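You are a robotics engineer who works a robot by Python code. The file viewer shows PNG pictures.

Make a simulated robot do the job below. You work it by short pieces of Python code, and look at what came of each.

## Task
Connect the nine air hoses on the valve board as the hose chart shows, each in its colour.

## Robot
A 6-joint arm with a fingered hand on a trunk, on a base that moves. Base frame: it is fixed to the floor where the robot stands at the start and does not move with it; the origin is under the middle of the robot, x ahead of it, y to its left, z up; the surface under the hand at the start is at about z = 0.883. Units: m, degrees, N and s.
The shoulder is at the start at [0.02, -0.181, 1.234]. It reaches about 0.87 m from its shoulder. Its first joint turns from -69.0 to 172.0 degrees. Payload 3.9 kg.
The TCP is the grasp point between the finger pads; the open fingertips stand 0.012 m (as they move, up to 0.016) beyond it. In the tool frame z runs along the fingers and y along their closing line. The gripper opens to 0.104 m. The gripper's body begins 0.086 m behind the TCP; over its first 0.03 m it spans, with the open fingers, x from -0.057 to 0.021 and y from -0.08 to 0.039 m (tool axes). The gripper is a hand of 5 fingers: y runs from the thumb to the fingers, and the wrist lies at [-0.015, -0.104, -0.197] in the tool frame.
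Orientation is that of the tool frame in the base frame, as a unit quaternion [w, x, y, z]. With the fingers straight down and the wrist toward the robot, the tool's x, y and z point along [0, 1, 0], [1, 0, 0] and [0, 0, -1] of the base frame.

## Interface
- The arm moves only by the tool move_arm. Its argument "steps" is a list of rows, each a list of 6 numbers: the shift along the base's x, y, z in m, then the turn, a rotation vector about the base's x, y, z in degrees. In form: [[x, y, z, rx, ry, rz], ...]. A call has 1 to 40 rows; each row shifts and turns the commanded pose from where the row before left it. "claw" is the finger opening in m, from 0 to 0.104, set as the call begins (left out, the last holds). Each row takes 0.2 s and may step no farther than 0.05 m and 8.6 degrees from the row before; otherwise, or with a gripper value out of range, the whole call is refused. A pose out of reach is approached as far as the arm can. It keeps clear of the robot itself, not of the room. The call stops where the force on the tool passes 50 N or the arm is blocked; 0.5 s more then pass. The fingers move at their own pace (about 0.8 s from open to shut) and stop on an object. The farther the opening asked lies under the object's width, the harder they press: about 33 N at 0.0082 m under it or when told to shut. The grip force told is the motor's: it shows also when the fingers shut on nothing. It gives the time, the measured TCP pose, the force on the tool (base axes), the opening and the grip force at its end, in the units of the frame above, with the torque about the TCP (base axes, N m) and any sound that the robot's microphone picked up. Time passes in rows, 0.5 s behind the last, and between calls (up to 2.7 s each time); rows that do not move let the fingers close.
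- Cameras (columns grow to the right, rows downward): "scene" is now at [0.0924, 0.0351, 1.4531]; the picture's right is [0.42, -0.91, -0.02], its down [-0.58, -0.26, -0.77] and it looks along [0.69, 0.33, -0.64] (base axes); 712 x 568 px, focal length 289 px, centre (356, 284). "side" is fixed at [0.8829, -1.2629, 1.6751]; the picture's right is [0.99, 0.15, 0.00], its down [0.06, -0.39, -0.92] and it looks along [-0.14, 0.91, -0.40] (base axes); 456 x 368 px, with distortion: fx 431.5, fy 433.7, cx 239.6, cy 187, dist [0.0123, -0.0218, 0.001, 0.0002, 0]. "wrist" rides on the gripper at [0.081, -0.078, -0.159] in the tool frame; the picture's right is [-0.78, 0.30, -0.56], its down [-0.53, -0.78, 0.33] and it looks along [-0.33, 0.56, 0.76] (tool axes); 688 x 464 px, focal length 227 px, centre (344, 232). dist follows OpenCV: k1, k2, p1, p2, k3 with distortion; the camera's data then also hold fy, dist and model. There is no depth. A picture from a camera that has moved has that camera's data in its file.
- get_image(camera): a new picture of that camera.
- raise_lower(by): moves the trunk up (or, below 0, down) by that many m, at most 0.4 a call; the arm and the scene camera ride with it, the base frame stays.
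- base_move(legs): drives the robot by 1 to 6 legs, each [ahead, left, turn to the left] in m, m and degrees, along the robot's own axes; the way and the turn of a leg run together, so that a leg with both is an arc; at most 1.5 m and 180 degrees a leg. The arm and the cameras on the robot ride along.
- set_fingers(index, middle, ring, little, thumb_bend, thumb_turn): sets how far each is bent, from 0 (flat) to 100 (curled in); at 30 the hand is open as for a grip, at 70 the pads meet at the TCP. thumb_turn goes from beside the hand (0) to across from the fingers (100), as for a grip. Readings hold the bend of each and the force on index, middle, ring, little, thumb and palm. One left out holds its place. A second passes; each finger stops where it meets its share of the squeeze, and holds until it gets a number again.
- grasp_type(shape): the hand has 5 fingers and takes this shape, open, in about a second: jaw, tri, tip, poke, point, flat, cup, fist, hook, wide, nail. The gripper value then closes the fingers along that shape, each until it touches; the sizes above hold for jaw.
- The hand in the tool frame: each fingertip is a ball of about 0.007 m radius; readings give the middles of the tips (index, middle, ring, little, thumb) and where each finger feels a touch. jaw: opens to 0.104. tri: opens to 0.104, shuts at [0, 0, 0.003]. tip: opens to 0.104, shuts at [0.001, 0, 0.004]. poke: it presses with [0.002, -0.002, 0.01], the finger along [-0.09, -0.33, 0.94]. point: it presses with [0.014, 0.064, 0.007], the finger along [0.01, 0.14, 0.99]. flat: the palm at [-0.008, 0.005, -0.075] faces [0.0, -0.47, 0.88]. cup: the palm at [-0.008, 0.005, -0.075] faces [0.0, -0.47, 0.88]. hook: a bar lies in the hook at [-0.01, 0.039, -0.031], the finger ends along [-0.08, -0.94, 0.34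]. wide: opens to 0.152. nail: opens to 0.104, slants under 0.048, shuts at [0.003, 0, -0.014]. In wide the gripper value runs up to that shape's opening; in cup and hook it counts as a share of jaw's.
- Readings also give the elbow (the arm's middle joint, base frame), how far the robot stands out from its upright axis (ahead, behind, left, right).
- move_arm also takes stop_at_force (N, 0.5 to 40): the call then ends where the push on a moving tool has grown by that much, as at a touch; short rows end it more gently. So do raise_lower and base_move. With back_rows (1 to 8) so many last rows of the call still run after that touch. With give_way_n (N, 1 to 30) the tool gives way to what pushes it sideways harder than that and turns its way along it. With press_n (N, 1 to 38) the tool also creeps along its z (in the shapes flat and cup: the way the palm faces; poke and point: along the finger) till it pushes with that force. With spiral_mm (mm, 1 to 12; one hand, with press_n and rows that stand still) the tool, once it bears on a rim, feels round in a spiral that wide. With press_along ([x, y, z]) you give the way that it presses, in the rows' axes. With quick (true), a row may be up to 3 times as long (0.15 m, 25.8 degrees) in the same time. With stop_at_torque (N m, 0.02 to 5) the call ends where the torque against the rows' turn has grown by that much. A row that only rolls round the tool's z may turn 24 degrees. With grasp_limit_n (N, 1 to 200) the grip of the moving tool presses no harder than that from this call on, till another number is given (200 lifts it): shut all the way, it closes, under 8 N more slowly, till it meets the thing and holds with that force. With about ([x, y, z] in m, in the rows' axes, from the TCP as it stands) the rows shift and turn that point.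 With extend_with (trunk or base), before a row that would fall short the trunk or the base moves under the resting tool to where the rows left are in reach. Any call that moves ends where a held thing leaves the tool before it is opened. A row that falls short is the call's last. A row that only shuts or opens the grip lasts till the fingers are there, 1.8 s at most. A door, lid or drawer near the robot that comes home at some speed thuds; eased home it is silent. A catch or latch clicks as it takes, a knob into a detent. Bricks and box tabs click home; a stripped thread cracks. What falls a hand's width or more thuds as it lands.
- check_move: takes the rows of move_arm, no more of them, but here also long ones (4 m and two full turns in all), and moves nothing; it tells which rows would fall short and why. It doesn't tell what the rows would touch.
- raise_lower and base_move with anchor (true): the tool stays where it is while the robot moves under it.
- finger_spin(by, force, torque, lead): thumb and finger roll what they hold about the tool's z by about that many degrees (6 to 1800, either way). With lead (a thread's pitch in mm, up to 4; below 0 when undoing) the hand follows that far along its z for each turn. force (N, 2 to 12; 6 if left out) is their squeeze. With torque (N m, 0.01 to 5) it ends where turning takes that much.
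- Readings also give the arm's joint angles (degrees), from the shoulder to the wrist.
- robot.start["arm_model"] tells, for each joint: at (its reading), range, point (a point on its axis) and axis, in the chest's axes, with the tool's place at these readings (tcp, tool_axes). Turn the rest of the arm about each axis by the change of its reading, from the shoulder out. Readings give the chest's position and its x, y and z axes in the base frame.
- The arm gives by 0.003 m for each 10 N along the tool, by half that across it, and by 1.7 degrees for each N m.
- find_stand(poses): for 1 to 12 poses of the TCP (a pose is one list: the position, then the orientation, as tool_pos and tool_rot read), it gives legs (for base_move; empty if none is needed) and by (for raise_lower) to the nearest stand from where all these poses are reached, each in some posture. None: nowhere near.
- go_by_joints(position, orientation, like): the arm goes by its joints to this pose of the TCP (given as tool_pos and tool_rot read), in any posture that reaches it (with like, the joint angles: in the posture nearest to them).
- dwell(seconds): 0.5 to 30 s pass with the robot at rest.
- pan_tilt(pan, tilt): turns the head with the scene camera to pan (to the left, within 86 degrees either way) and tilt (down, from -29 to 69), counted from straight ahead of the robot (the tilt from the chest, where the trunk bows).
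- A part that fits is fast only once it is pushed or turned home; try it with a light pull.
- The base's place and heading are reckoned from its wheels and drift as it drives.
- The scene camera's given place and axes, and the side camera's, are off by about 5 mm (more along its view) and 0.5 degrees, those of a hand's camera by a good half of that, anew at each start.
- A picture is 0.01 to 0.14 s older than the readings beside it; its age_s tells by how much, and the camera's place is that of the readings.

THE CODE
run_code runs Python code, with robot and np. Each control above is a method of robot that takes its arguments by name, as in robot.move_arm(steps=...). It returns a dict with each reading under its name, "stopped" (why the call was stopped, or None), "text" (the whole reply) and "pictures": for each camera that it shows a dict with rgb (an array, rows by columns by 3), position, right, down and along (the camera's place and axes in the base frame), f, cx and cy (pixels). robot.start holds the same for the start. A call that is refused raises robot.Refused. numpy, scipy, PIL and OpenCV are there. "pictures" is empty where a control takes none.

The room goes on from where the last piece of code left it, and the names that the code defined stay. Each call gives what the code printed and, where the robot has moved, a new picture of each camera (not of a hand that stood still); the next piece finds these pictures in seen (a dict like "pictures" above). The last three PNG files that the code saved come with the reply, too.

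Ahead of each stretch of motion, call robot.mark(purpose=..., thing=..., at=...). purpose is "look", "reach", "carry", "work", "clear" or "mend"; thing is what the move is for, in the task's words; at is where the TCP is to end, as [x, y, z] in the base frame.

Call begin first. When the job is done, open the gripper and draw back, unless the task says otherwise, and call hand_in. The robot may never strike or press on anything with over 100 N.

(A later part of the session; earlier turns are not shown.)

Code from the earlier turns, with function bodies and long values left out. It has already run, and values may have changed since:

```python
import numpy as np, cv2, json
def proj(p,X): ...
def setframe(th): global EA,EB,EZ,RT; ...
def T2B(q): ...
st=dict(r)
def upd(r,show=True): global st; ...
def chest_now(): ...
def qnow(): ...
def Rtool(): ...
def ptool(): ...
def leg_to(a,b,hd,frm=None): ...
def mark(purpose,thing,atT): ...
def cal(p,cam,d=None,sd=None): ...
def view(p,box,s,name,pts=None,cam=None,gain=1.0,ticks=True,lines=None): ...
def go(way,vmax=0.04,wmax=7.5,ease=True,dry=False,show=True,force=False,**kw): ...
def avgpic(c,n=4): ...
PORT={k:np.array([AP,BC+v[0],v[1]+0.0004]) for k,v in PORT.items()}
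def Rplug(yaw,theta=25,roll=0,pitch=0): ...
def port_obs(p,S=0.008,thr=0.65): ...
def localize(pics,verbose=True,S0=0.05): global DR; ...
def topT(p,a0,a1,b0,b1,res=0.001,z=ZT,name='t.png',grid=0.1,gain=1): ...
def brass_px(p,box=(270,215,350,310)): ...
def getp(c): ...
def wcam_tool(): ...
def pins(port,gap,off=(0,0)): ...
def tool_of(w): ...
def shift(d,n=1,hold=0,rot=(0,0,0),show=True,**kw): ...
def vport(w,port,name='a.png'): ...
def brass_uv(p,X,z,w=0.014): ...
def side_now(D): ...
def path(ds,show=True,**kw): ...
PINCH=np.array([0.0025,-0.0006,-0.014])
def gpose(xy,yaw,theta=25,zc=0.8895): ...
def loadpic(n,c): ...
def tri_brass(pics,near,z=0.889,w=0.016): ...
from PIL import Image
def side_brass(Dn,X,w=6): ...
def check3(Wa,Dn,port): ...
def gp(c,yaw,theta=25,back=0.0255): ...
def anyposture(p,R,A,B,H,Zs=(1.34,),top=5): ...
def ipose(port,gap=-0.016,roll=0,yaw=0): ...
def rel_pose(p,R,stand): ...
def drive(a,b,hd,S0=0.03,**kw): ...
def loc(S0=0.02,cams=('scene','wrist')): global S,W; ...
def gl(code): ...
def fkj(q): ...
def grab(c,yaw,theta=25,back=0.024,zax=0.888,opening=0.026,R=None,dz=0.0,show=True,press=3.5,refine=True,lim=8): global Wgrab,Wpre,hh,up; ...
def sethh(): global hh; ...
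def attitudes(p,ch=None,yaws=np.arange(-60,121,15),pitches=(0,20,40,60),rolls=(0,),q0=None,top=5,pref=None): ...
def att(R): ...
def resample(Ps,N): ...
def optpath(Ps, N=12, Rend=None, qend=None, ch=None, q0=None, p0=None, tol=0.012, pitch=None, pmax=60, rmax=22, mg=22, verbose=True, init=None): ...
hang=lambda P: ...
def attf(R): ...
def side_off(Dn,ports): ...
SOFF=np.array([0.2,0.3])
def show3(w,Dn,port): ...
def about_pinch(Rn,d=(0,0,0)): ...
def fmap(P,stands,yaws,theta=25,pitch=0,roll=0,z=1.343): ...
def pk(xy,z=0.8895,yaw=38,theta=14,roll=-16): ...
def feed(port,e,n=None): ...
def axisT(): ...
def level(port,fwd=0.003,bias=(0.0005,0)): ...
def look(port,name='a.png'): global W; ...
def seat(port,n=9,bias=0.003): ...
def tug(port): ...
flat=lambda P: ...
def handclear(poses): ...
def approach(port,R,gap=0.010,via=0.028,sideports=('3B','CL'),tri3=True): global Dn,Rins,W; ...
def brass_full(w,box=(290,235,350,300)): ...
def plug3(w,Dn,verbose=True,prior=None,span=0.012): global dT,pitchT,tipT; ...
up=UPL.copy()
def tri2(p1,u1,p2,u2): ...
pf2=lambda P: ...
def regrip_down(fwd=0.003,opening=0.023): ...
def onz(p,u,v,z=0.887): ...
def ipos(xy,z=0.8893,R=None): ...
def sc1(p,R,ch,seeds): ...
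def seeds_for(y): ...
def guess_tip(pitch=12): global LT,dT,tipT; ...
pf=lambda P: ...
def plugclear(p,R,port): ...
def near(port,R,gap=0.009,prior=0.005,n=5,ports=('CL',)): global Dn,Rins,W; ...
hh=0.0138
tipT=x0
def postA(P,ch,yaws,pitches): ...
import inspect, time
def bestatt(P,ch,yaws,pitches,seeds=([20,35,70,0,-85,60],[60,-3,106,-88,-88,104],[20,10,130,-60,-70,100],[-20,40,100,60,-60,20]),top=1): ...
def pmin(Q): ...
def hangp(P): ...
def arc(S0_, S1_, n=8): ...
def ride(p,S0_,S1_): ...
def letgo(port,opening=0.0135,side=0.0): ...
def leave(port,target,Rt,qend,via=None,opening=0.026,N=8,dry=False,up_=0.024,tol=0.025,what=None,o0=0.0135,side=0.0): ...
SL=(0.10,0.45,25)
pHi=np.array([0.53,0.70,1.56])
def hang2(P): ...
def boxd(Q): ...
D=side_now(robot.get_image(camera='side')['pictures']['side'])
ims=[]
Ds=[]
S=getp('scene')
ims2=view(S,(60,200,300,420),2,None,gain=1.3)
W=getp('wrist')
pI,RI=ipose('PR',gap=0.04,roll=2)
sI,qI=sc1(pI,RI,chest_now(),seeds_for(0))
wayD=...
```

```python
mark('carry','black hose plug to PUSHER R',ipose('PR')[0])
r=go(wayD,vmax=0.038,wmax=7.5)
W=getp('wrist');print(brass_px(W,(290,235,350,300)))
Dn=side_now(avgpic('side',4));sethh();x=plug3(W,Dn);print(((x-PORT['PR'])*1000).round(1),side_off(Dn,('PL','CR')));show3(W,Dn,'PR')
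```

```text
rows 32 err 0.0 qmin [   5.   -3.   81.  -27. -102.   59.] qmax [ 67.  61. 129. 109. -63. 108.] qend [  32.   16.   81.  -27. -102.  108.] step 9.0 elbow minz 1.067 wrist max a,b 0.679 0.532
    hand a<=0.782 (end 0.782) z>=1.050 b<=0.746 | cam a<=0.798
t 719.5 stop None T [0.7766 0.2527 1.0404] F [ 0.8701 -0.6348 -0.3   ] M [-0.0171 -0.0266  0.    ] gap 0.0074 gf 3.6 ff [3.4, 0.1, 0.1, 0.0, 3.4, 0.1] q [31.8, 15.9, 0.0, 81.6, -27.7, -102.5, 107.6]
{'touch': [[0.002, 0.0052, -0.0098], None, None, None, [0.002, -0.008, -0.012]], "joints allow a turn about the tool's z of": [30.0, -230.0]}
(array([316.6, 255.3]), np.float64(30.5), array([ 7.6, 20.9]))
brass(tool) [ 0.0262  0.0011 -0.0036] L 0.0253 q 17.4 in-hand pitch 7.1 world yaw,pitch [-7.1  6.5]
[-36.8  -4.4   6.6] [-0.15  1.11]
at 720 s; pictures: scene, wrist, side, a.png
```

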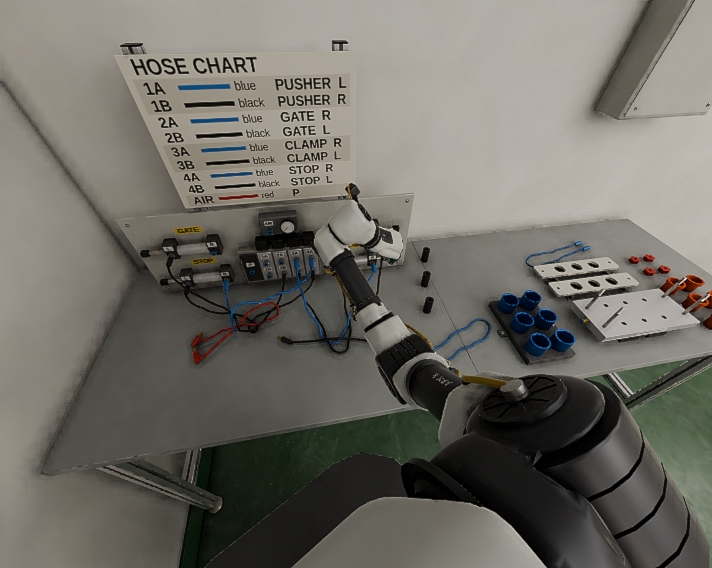

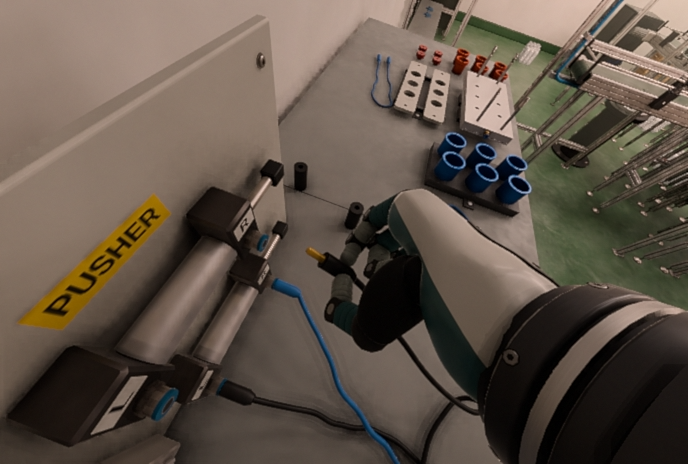

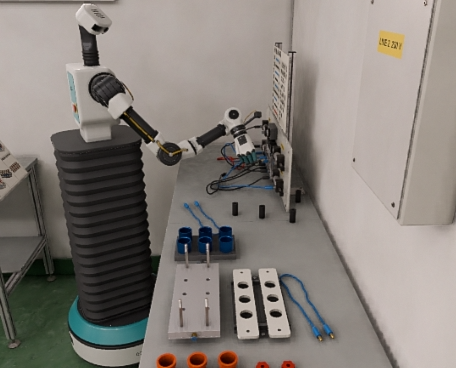

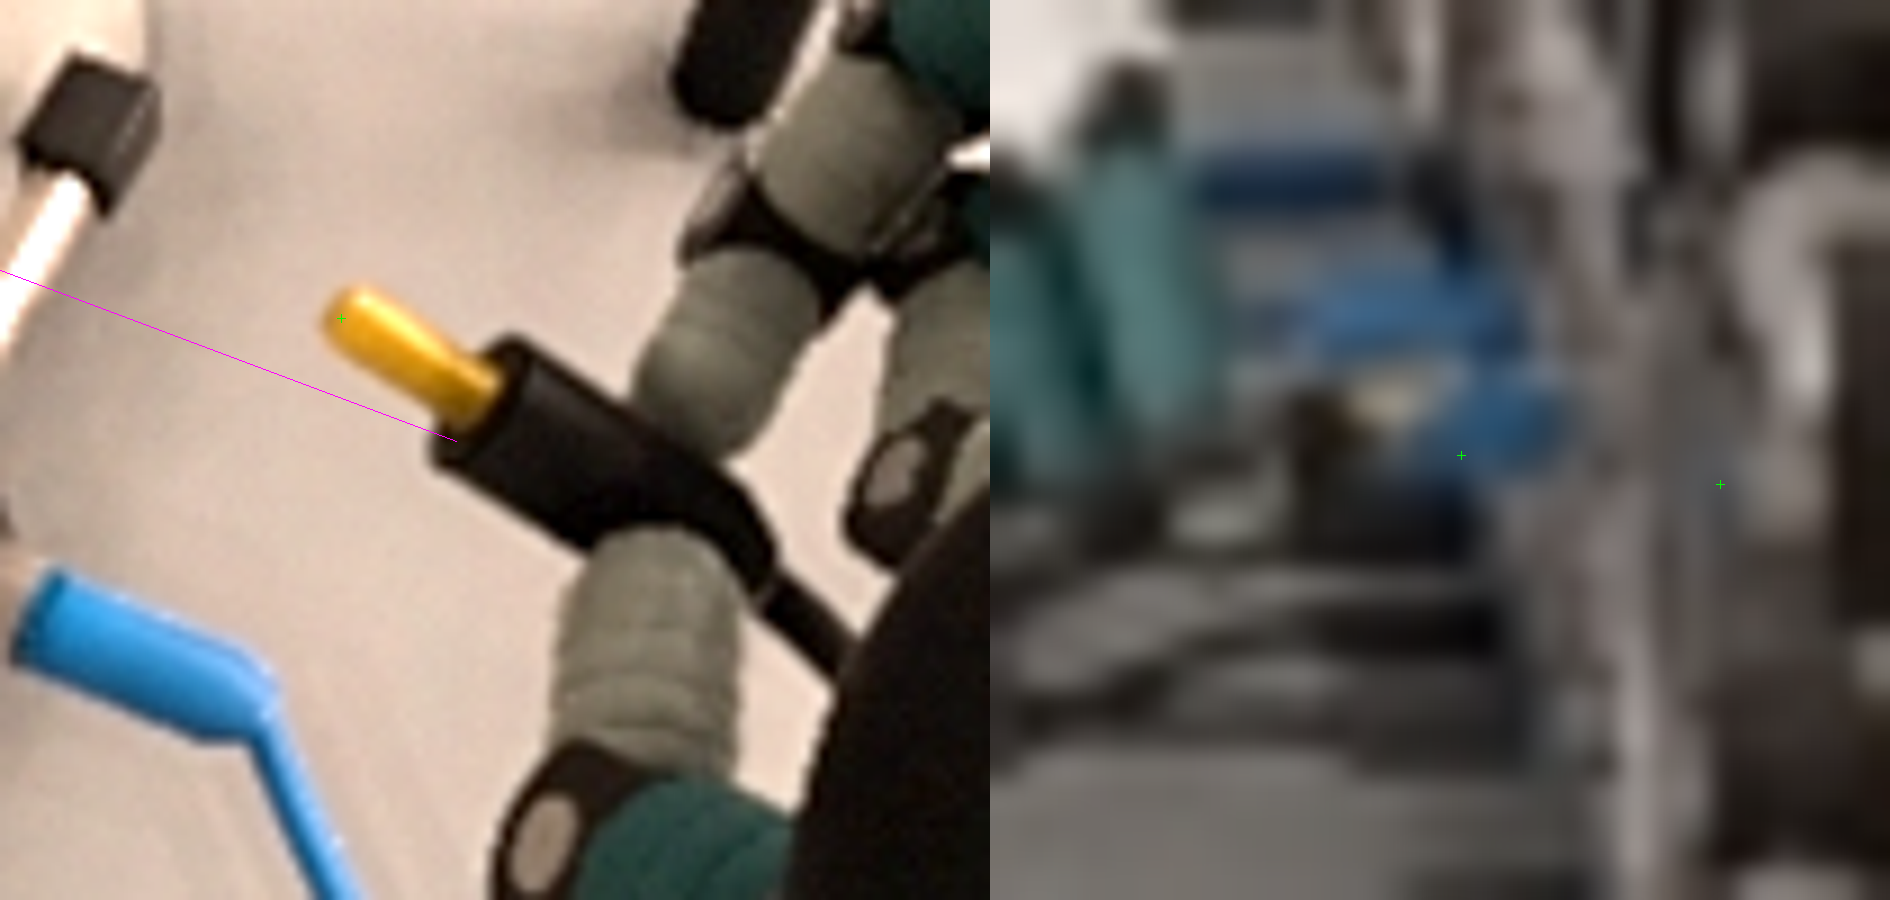

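```python
print(SOFF)
W=getp('wrist');Dn=side_now(avgpic('side',3));S=getp('scene')
c,e,sz=brass_full(W);print(c,sz)
u0=proj(Dn,T2B(ptool()+Rtool()@PINCH));print(u0)
box=(int(u0[0])-8,int(u0[1])-14,int(u0[0])+26,int(u0[1])+12)
a=Dn['rgb'].astype(float);m=(a[...,0]-a[...,2])[box[1]:box[3],box[0]:box[2]]
np.set_printoptions(linewidth=250);print(box);print(m[4:16,8:22].round().astype(int))
view(Dn,box,30,'a.png',gain=1.5,pts=[ptool()+Rtool()@axisT(),PORT['PR'],PORT['PL']])
```

```text
[0.2 0.3]
[316.2227 255.1267] [ 7.6 20.9]
[256.8474 162.605 ]
(248, 148, 282, 174)
[[-23 -26 -27 -28 -25 -16  -5  -1   0   3   8  10  11   8]
 [-24 -25 -26 -25 -22 -14  -5  -1  -2  -1   4   9  10   6]
 [-17 -13 -12 -12 -11  -8  -5  -5  -7  -6   1   7   9   5]
 [-11  -5  -4  -8 -14 -18 -19 -21 -22 -19  -7   5   9   7]
 [-14  -9 -10 -22 -35 -43 -44 -45 -44 -36 -18   0   9   9]
 [-20 -17 -21 -35 -52 -60 -57 -55 -53 -45 -27  -4   9  12]
 [-21 -16 -17 -28 -40 -41 -36 -32 -38 -41 -29  -8   6  10]
 [-15  -8  -5  -8  -9  -3   3  -4 -25 -41 -38 -20  -2   8]
 [ -7  -1   3   5   9  17  15  -6 -34 -52 -50 -32  -9   6]
 [  1   4   6   6  10   9  -1 -23 -43 -54 -47 -31  -9   4]
 [  5   6   6   5   5   0 -10 -24 -33 -35 -27 -15  -2   6]
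 [  6   6   7   5   2  -1  -7 -11 -15 -14  -7   0   6   8]]
at 720 s; pictures: a.png
```

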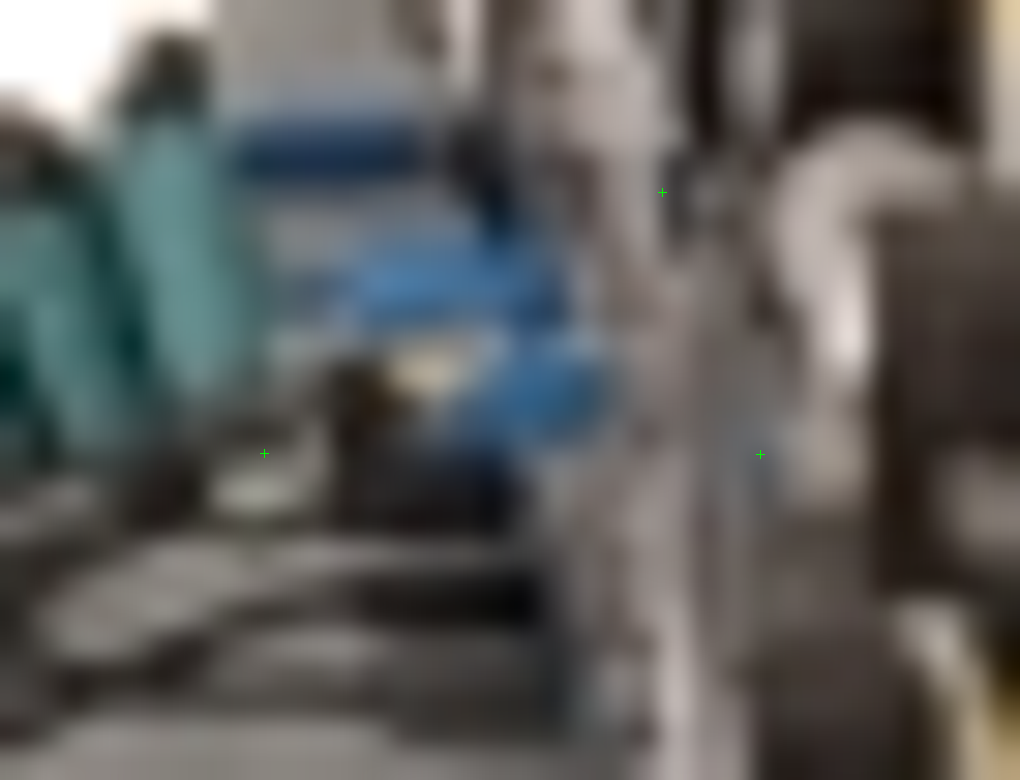

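```python
obs=loc(0.01)
Dn=side_now(avgpic('side',4));c,e,sz=brass_full(W)
def settip(X):
    global tipT,dT
    p,R=ptool(),Rtool();xt=R.T@(X-p);pin=axisT();d=xt-pin;L=np.linalg.norm(d);dT=d/L;tipT=xt+0.0075*dT;v=R@dT
    print('L',round(L,4),'world yaw,pitch',np.degrees([np.arctan2(v[1],v[0]),np.arcsin(v[2])]).round(1),'tipT',tipT.round(4))
for du in (0,0.4):
    X,err=tri2(W,c,Dn,(262.0,160.1+du));print(X,err);settip(X);print((ptool()+Rtool()@tipT-PORT['PR']).round(4))
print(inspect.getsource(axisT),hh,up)
for ro in (2,10,18):
  for pi_ in (0,-6,-12):
    R=Rplug(5,roll=ro,pitch=pi_);Rins=R;p=pins('PR',0.0);s_,q_=sc1(p,R,chest_now(),[qnow()]);pe=PORT['PR']+[-0.022,0,0]-R@PINCH
    print(ro,pi_,np.round(s_),None if q_ is None else q_.round(),'cam',(pe+R@np.array([0.087,-0.084,-0.168])).round(3),handclear([(pe,R)])[0])
```

```text
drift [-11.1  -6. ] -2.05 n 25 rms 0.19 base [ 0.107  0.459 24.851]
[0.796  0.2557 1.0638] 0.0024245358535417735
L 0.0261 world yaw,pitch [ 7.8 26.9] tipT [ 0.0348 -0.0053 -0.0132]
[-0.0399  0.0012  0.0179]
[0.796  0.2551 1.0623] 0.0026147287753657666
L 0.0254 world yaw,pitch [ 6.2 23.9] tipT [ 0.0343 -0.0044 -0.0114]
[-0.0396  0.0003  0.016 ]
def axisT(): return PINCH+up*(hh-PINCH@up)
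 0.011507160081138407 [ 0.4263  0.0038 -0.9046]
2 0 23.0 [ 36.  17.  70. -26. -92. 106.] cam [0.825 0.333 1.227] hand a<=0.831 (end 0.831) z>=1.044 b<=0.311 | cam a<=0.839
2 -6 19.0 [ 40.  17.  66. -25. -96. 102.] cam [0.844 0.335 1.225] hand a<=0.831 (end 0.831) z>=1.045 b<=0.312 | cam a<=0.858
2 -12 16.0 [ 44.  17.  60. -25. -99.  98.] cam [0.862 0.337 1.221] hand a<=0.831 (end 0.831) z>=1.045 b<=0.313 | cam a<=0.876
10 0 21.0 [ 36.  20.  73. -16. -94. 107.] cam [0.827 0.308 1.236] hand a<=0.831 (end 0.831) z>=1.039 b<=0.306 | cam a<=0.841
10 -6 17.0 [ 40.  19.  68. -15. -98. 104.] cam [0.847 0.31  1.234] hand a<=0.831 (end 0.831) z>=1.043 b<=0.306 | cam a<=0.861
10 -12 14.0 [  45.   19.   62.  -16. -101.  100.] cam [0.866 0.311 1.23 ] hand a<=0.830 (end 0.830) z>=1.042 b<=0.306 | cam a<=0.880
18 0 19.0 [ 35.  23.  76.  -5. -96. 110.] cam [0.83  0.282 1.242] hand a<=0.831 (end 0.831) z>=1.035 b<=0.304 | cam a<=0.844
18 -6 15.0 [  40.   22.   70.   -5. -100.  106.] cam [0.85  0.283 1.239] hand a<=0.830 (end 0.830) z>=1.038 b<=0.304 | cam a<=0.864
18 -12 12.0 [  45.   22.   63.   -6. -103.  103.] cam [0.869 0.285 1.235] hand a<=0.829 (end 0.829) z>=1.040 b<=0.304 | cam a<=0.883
at 720 s; pictures: none, as the robot has not moved
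```

```python
X,err=tri2(W,c,Dn,(262.0,160.3));settip(X)
Rins=Rplug(0,roll=2,pitch=-8)
r=go([(pins('PR',0.008),Rins)],vmax=0.012,wmax=3,show=False);r=path([[0,0,0]],show=False)
W=getp('wrist');Dn=side_now(avgpic('side',5));sethh();print(st['time_s'],st['touch'],st['finger forces'],brass_px(W,(295,232,350,290)))
print('pred',((ptool()+Rtool()@tipT-PORT['PR'])*1000).round(1))
show3(W,Dn,'PR')
```

```text
L 0.0258 world yaw,pitch [ 7.  25.4] tipT [ 0.0345 -0.0049 -0.0123]
722.1 [[0.0032, 0.0053, -0.0108], None, None, None, [0.0026, -0.008, -0.0113]] [2.6, 0.0, 0.1, 0.0, 2.8, 0.0] (array([316.8, 253.4]), np.float64(35.8), array([ 7.2, 20.2]))
pred [-8.5  1.4  1.5]
at 722 s; pictures: scene, wrist, side, a.png
```

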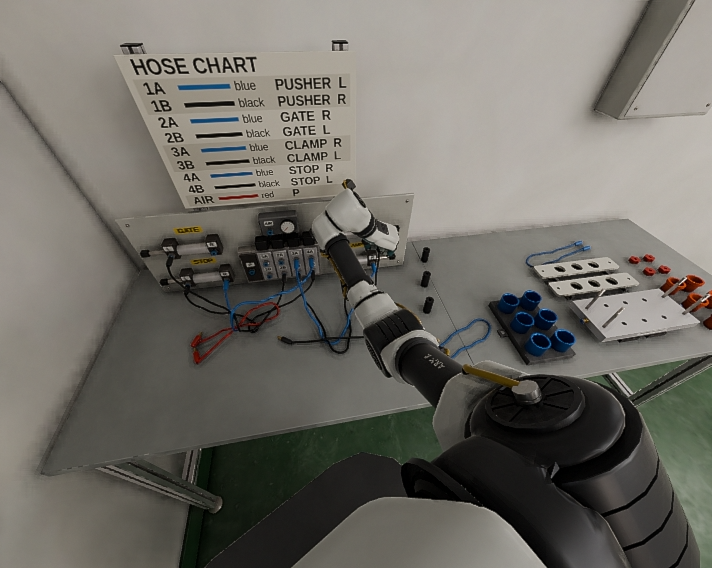

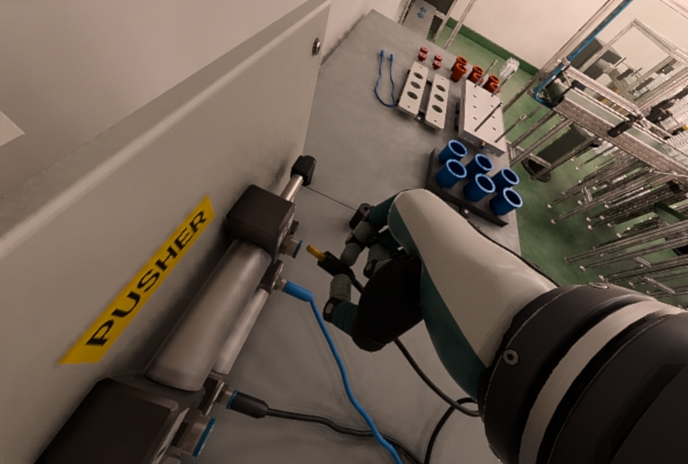

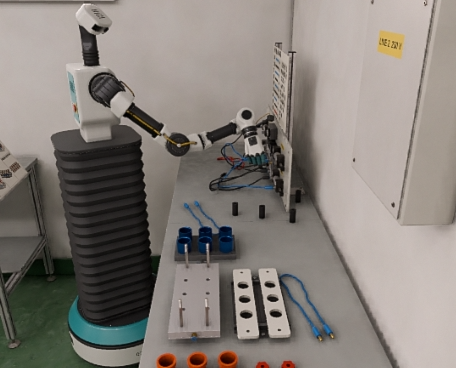

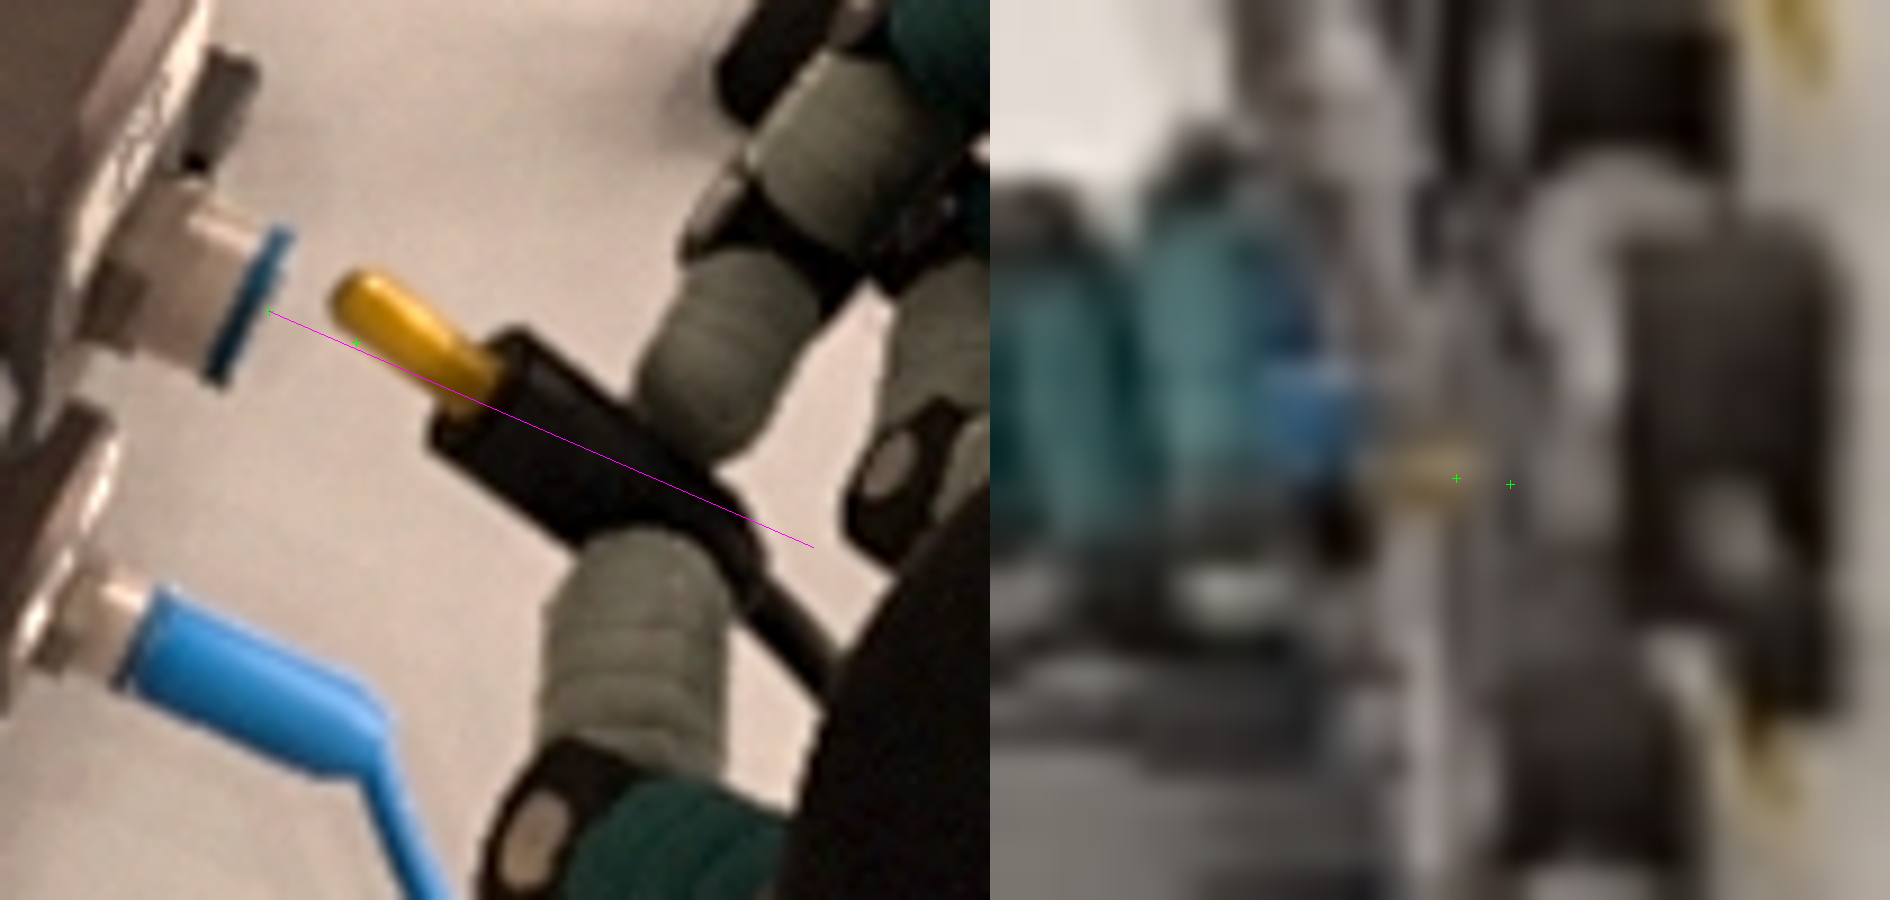

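```python
W=cal(avgpic('wrist',2),'wrist');Dn=side_now(avgpic('side',8))
x=plug3(W,Dn,prior=0.012);e=x-PORT['PR'];print((e*1000).round(1));show3(W,Dn,'PR')
print([(o[1],(proj(W,T2B(o[1] if not isinstance(o[1],str) else PORT[o[1]]))-o[2]).round(1)) if False else o for o in port_obs(W)])
print(proj(W,T2B(PORT['PR'])))
```

```text
brass(tool) [ 0.0306 -0.0036 -0.0155] L 0.0277 q 20.6 in-hand pitch 34.3 world yaw,pitch [ 1.2 26.4]
[-5.6 -1.2  6.1]
[]
[299.9729 249.5986]
at 722 s; pictures: a.png
```

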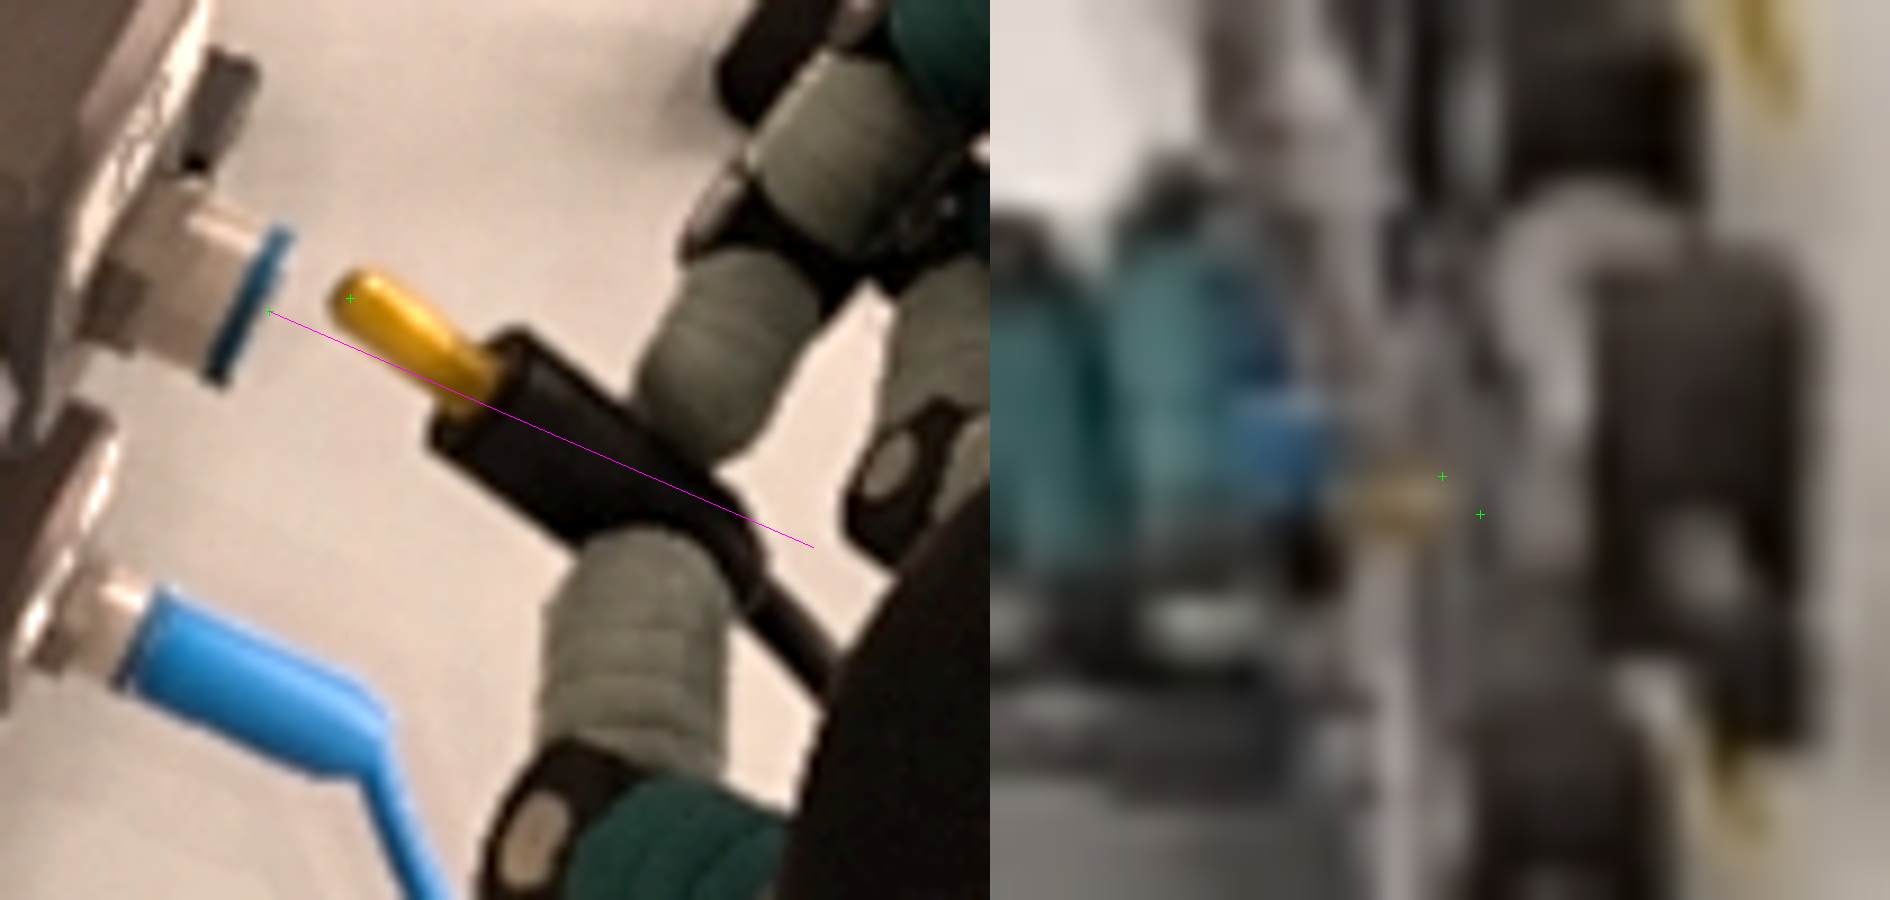

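```python
mark('work','push the black hose plug into PUSHER R',ipose('PR')[0])
r=path([[0.0005,0.0008,-0.0022]]*2,show=False)
W=getp('wrist');print(brass_px(W,(295,232,350,290)));e=ptool()+Rtool()@tipT-PORT['PR'];print((e*1000).round(1))
x=feed('PR',np.array([e[0]-0.0005,0,0]));look('PR');print(st['touch'],st['finger forces'])
```

```text
(array([316.9, 253.5]), np.float64(35.4), array([ 7.2, 20.4]))
[-4.9  1.2  1.7]
feed: stop True tip-port [2.8 1.5 0.8] F [-0.3  0.7  0.4]
brass (array([321.4, 255.5]), np.float64(38.1), array([ 7.1, 17.9]))
[[0.0004, 0.0038, -0.0081], None, None, None, [0.0024, -0.0093, -0.0106]] [5.1, 0.0, 0.1, 0.0, 5.4, 0.0]
at 725 s; pictures: scene, wrist, side, a.png
```

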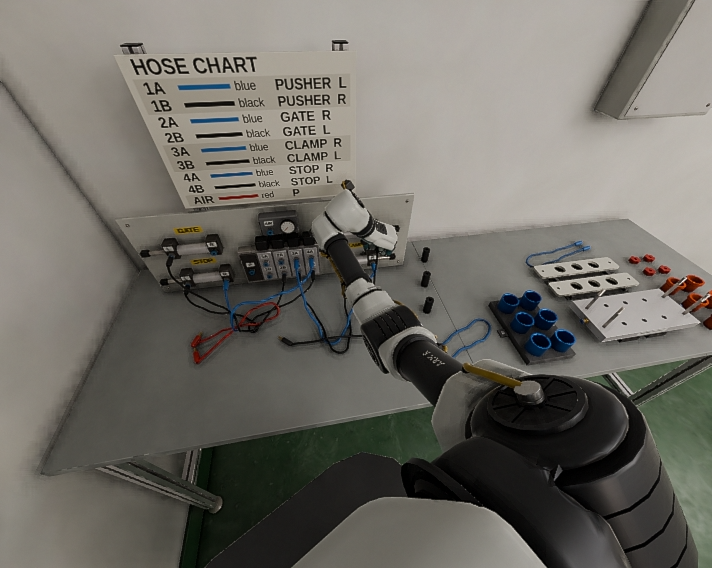

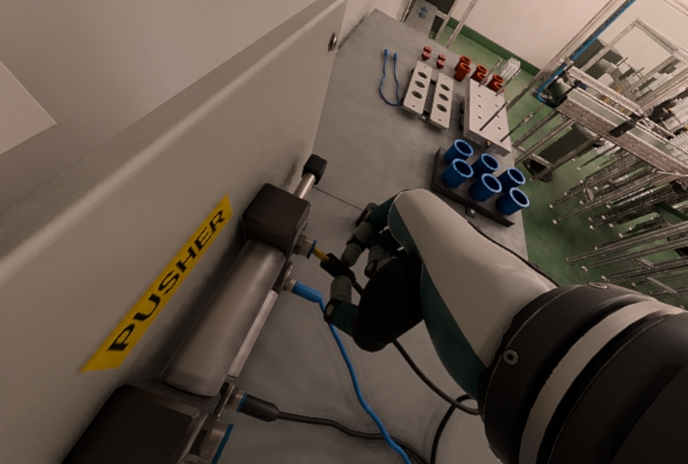

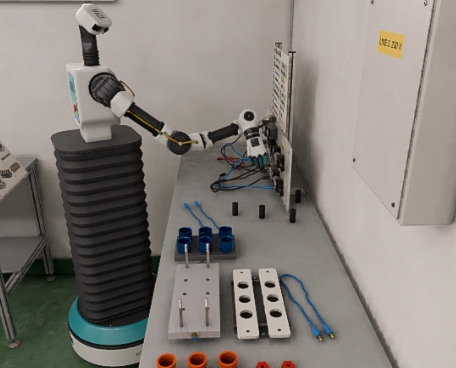

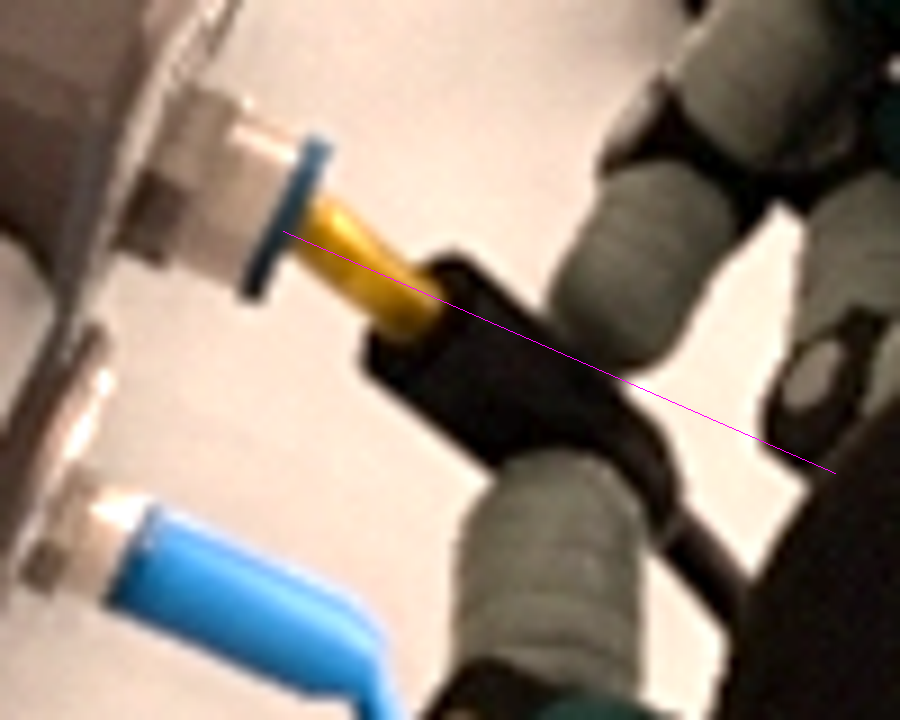

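```python
sethh();level('PR',fwd=0.003,bias=(0.0005,0));look('PR');print(st['finger forces'],st['finger_gap'],((ptool()+Rtool()@axisT()-PORT['PR'])*1000).round(1))
```

```text
level [ 3.   1.7 16.2] stop False F [-2.4 -0.7 -2.1] [[0.0052, 0.0047, -0.0085], None, None, None, [0.0001, -0.0084, -0.0112]]
brass (array([318.9, 261.4]), np.float64(25.4), array([ 5.8, 13.7]))
[7.9, 0.0, 0.0, 0.0, 6.4, 0.0] 0.0069 [-29.1   0.6  -0.8]
at 728 s; pictures: scene, wrist, side, a.png
```

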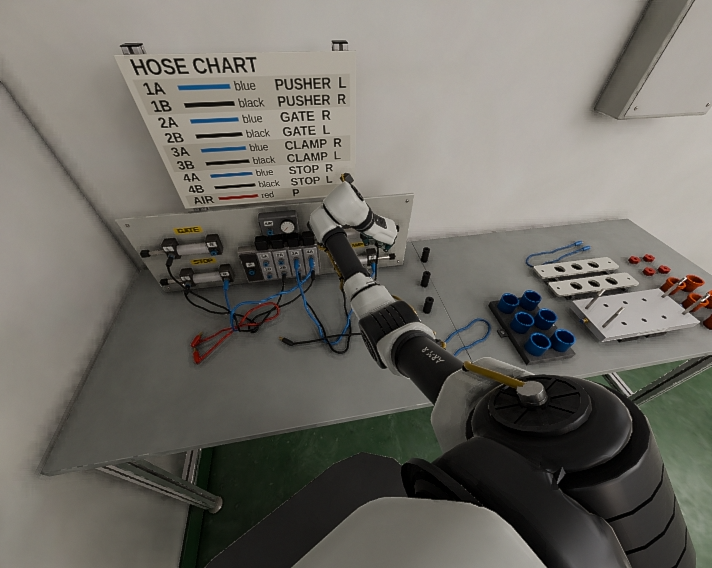

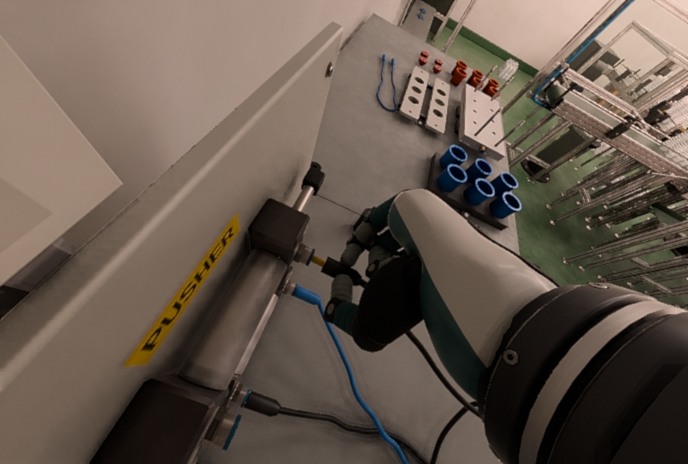

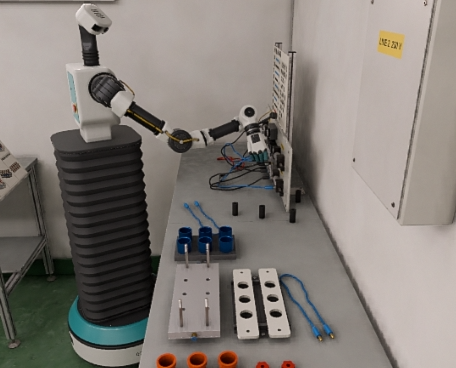

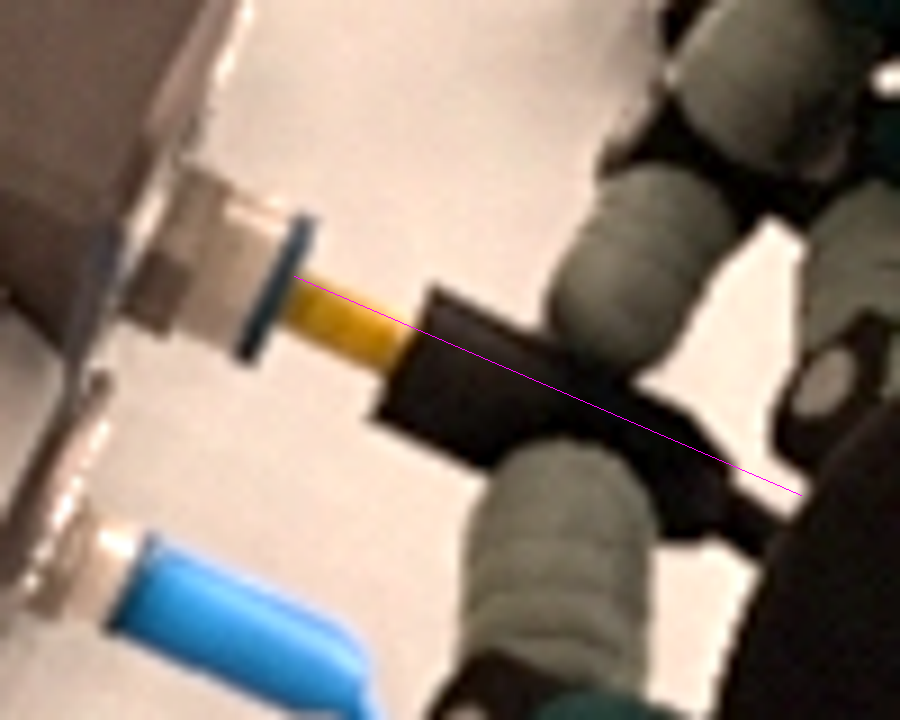

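```python
r=path([[0.0012,0,-0.0006]]*4,stop_at_force=6,show=False);look('PR');print(bool(r['stopped']),(np.array(r['wrist_force'])@RT).round(1),st['touch'],st['finger forces'],st['finger_gap'],((ptool()+Rtool()@axisT()-PORT['PR'])*1000).round(1))
```

```text
brass (array([322.3, 261.9]), np.float64(25.9), array([ 5.9, 10. ]))
False [-4.5 -1.2 -0.4] [[0.0022, 0.0039, -0.0094], None, None, None, [-0.0001, -0.0078, -0.0113]] [8.2, 0.0, 0.0, 0.0, 6.9, 0.0] 0.0069 [-26.6  -0.6  -2. ]
at 729 s; pictures: scene, wrist, side, a.png
```

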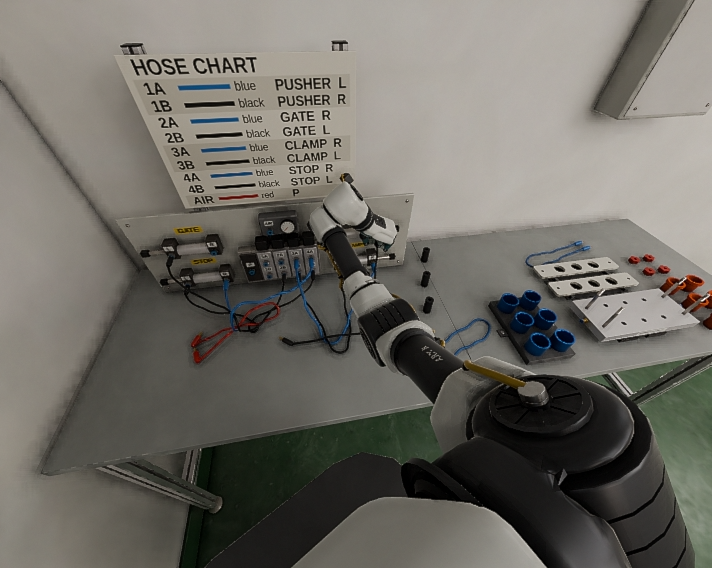

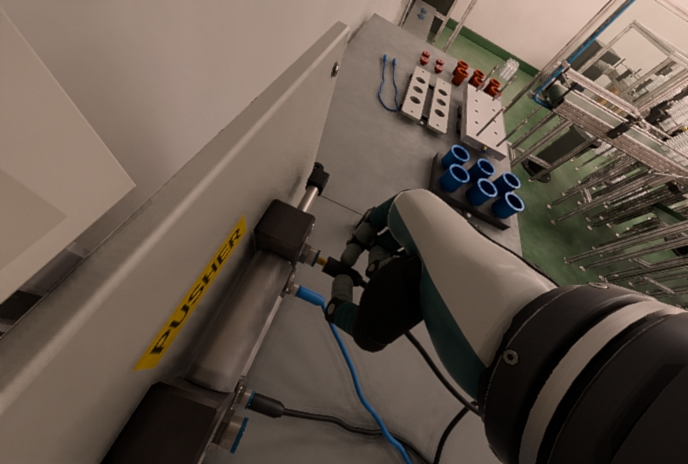

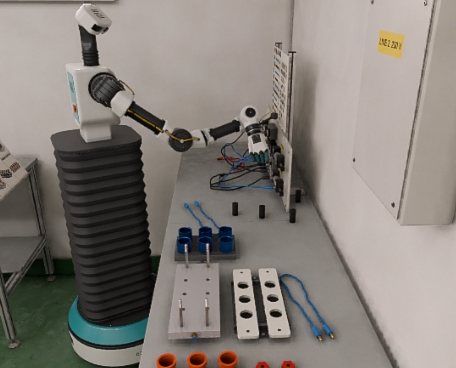

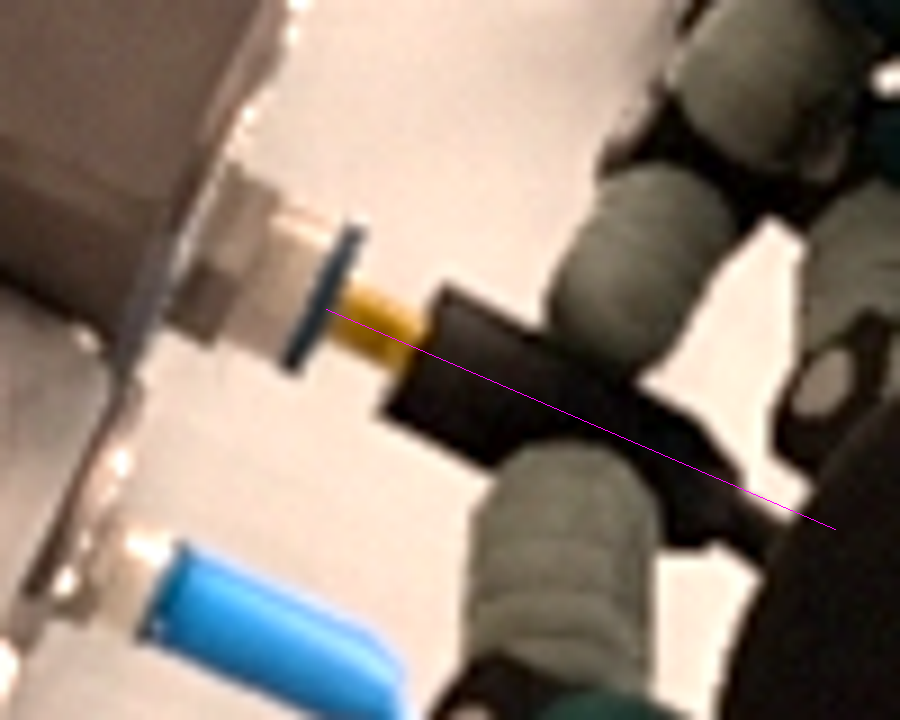

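```python
okk=seat('PR',n=8);print(okk)
```

```text
grip [19.1, 0.0, 0.0, 0.0, 17.7, 0.1] [[0.0025, 0.004, -0.0084], None, None, None, [-0.0011, -0.0078, -0.0095]] [-4.5 -1.4 -0.3]
t 731.9 stop None T [0.8293 0.2539 1.0373] F [-17.2076  -3.1618  -1.4   ] M [ 0.0406 -0.1651 -0.03  ] gap 0.0062 gf 21.8 ff [22.7, 0.0, 0.0, 0.1, 18.5, 0.0] q [48.2, 15.2, 0.0, 53.4, -28.7, -96.4, 105.8]
{'touch': [[0.0001, 0.0051, -0.0086], None, None, None, [-0.002, -0.0075, -0.0112]], "joints allow a turn about the tool's z of": [30.0, -190.0], 'heard': 'snap'}
brass None
True
at 732 s; pictures: scene, wrist, side, a.png
```

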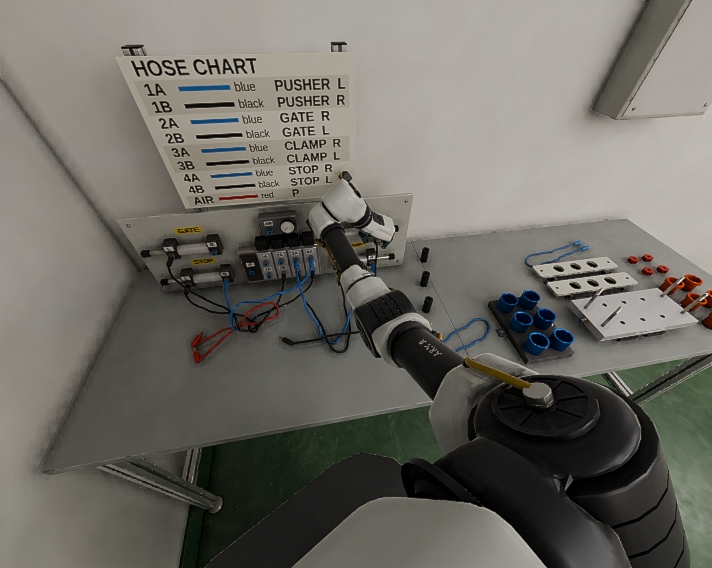

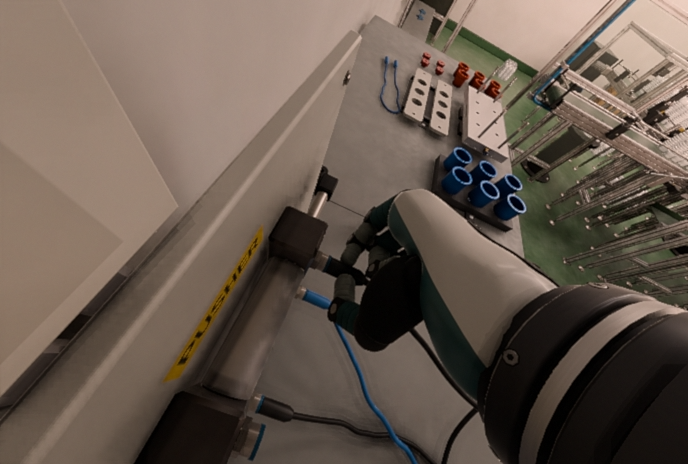

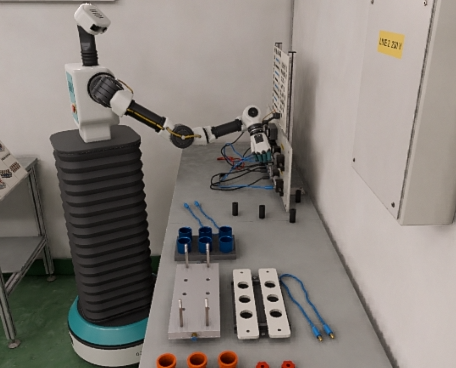

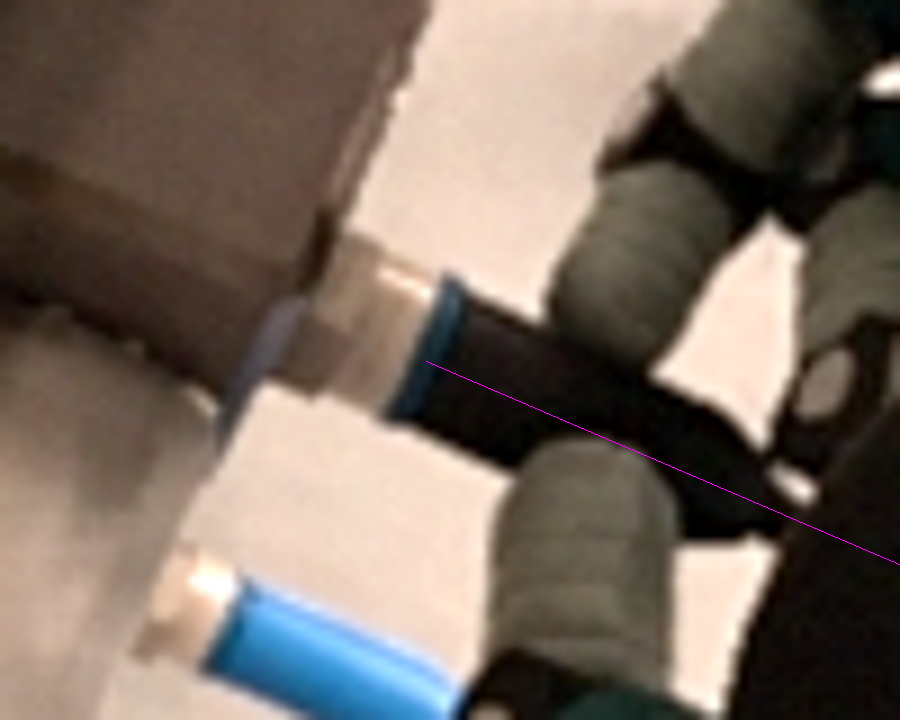

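```python
tug('PR')
S=cal(avgpic('scene',4),'scene');topT(S,0.42,0.88,0.25,0.88,0.0006,z=0.887,name='a.png',grid=0.05,gain=1.5)
```

```text
pull [ 3.  -3.7  0.1] back [-0.0123 -0.0016 -0.0006]
brass None
at 733 s; pictures: scene, wrist, side, b.png, a.png
```

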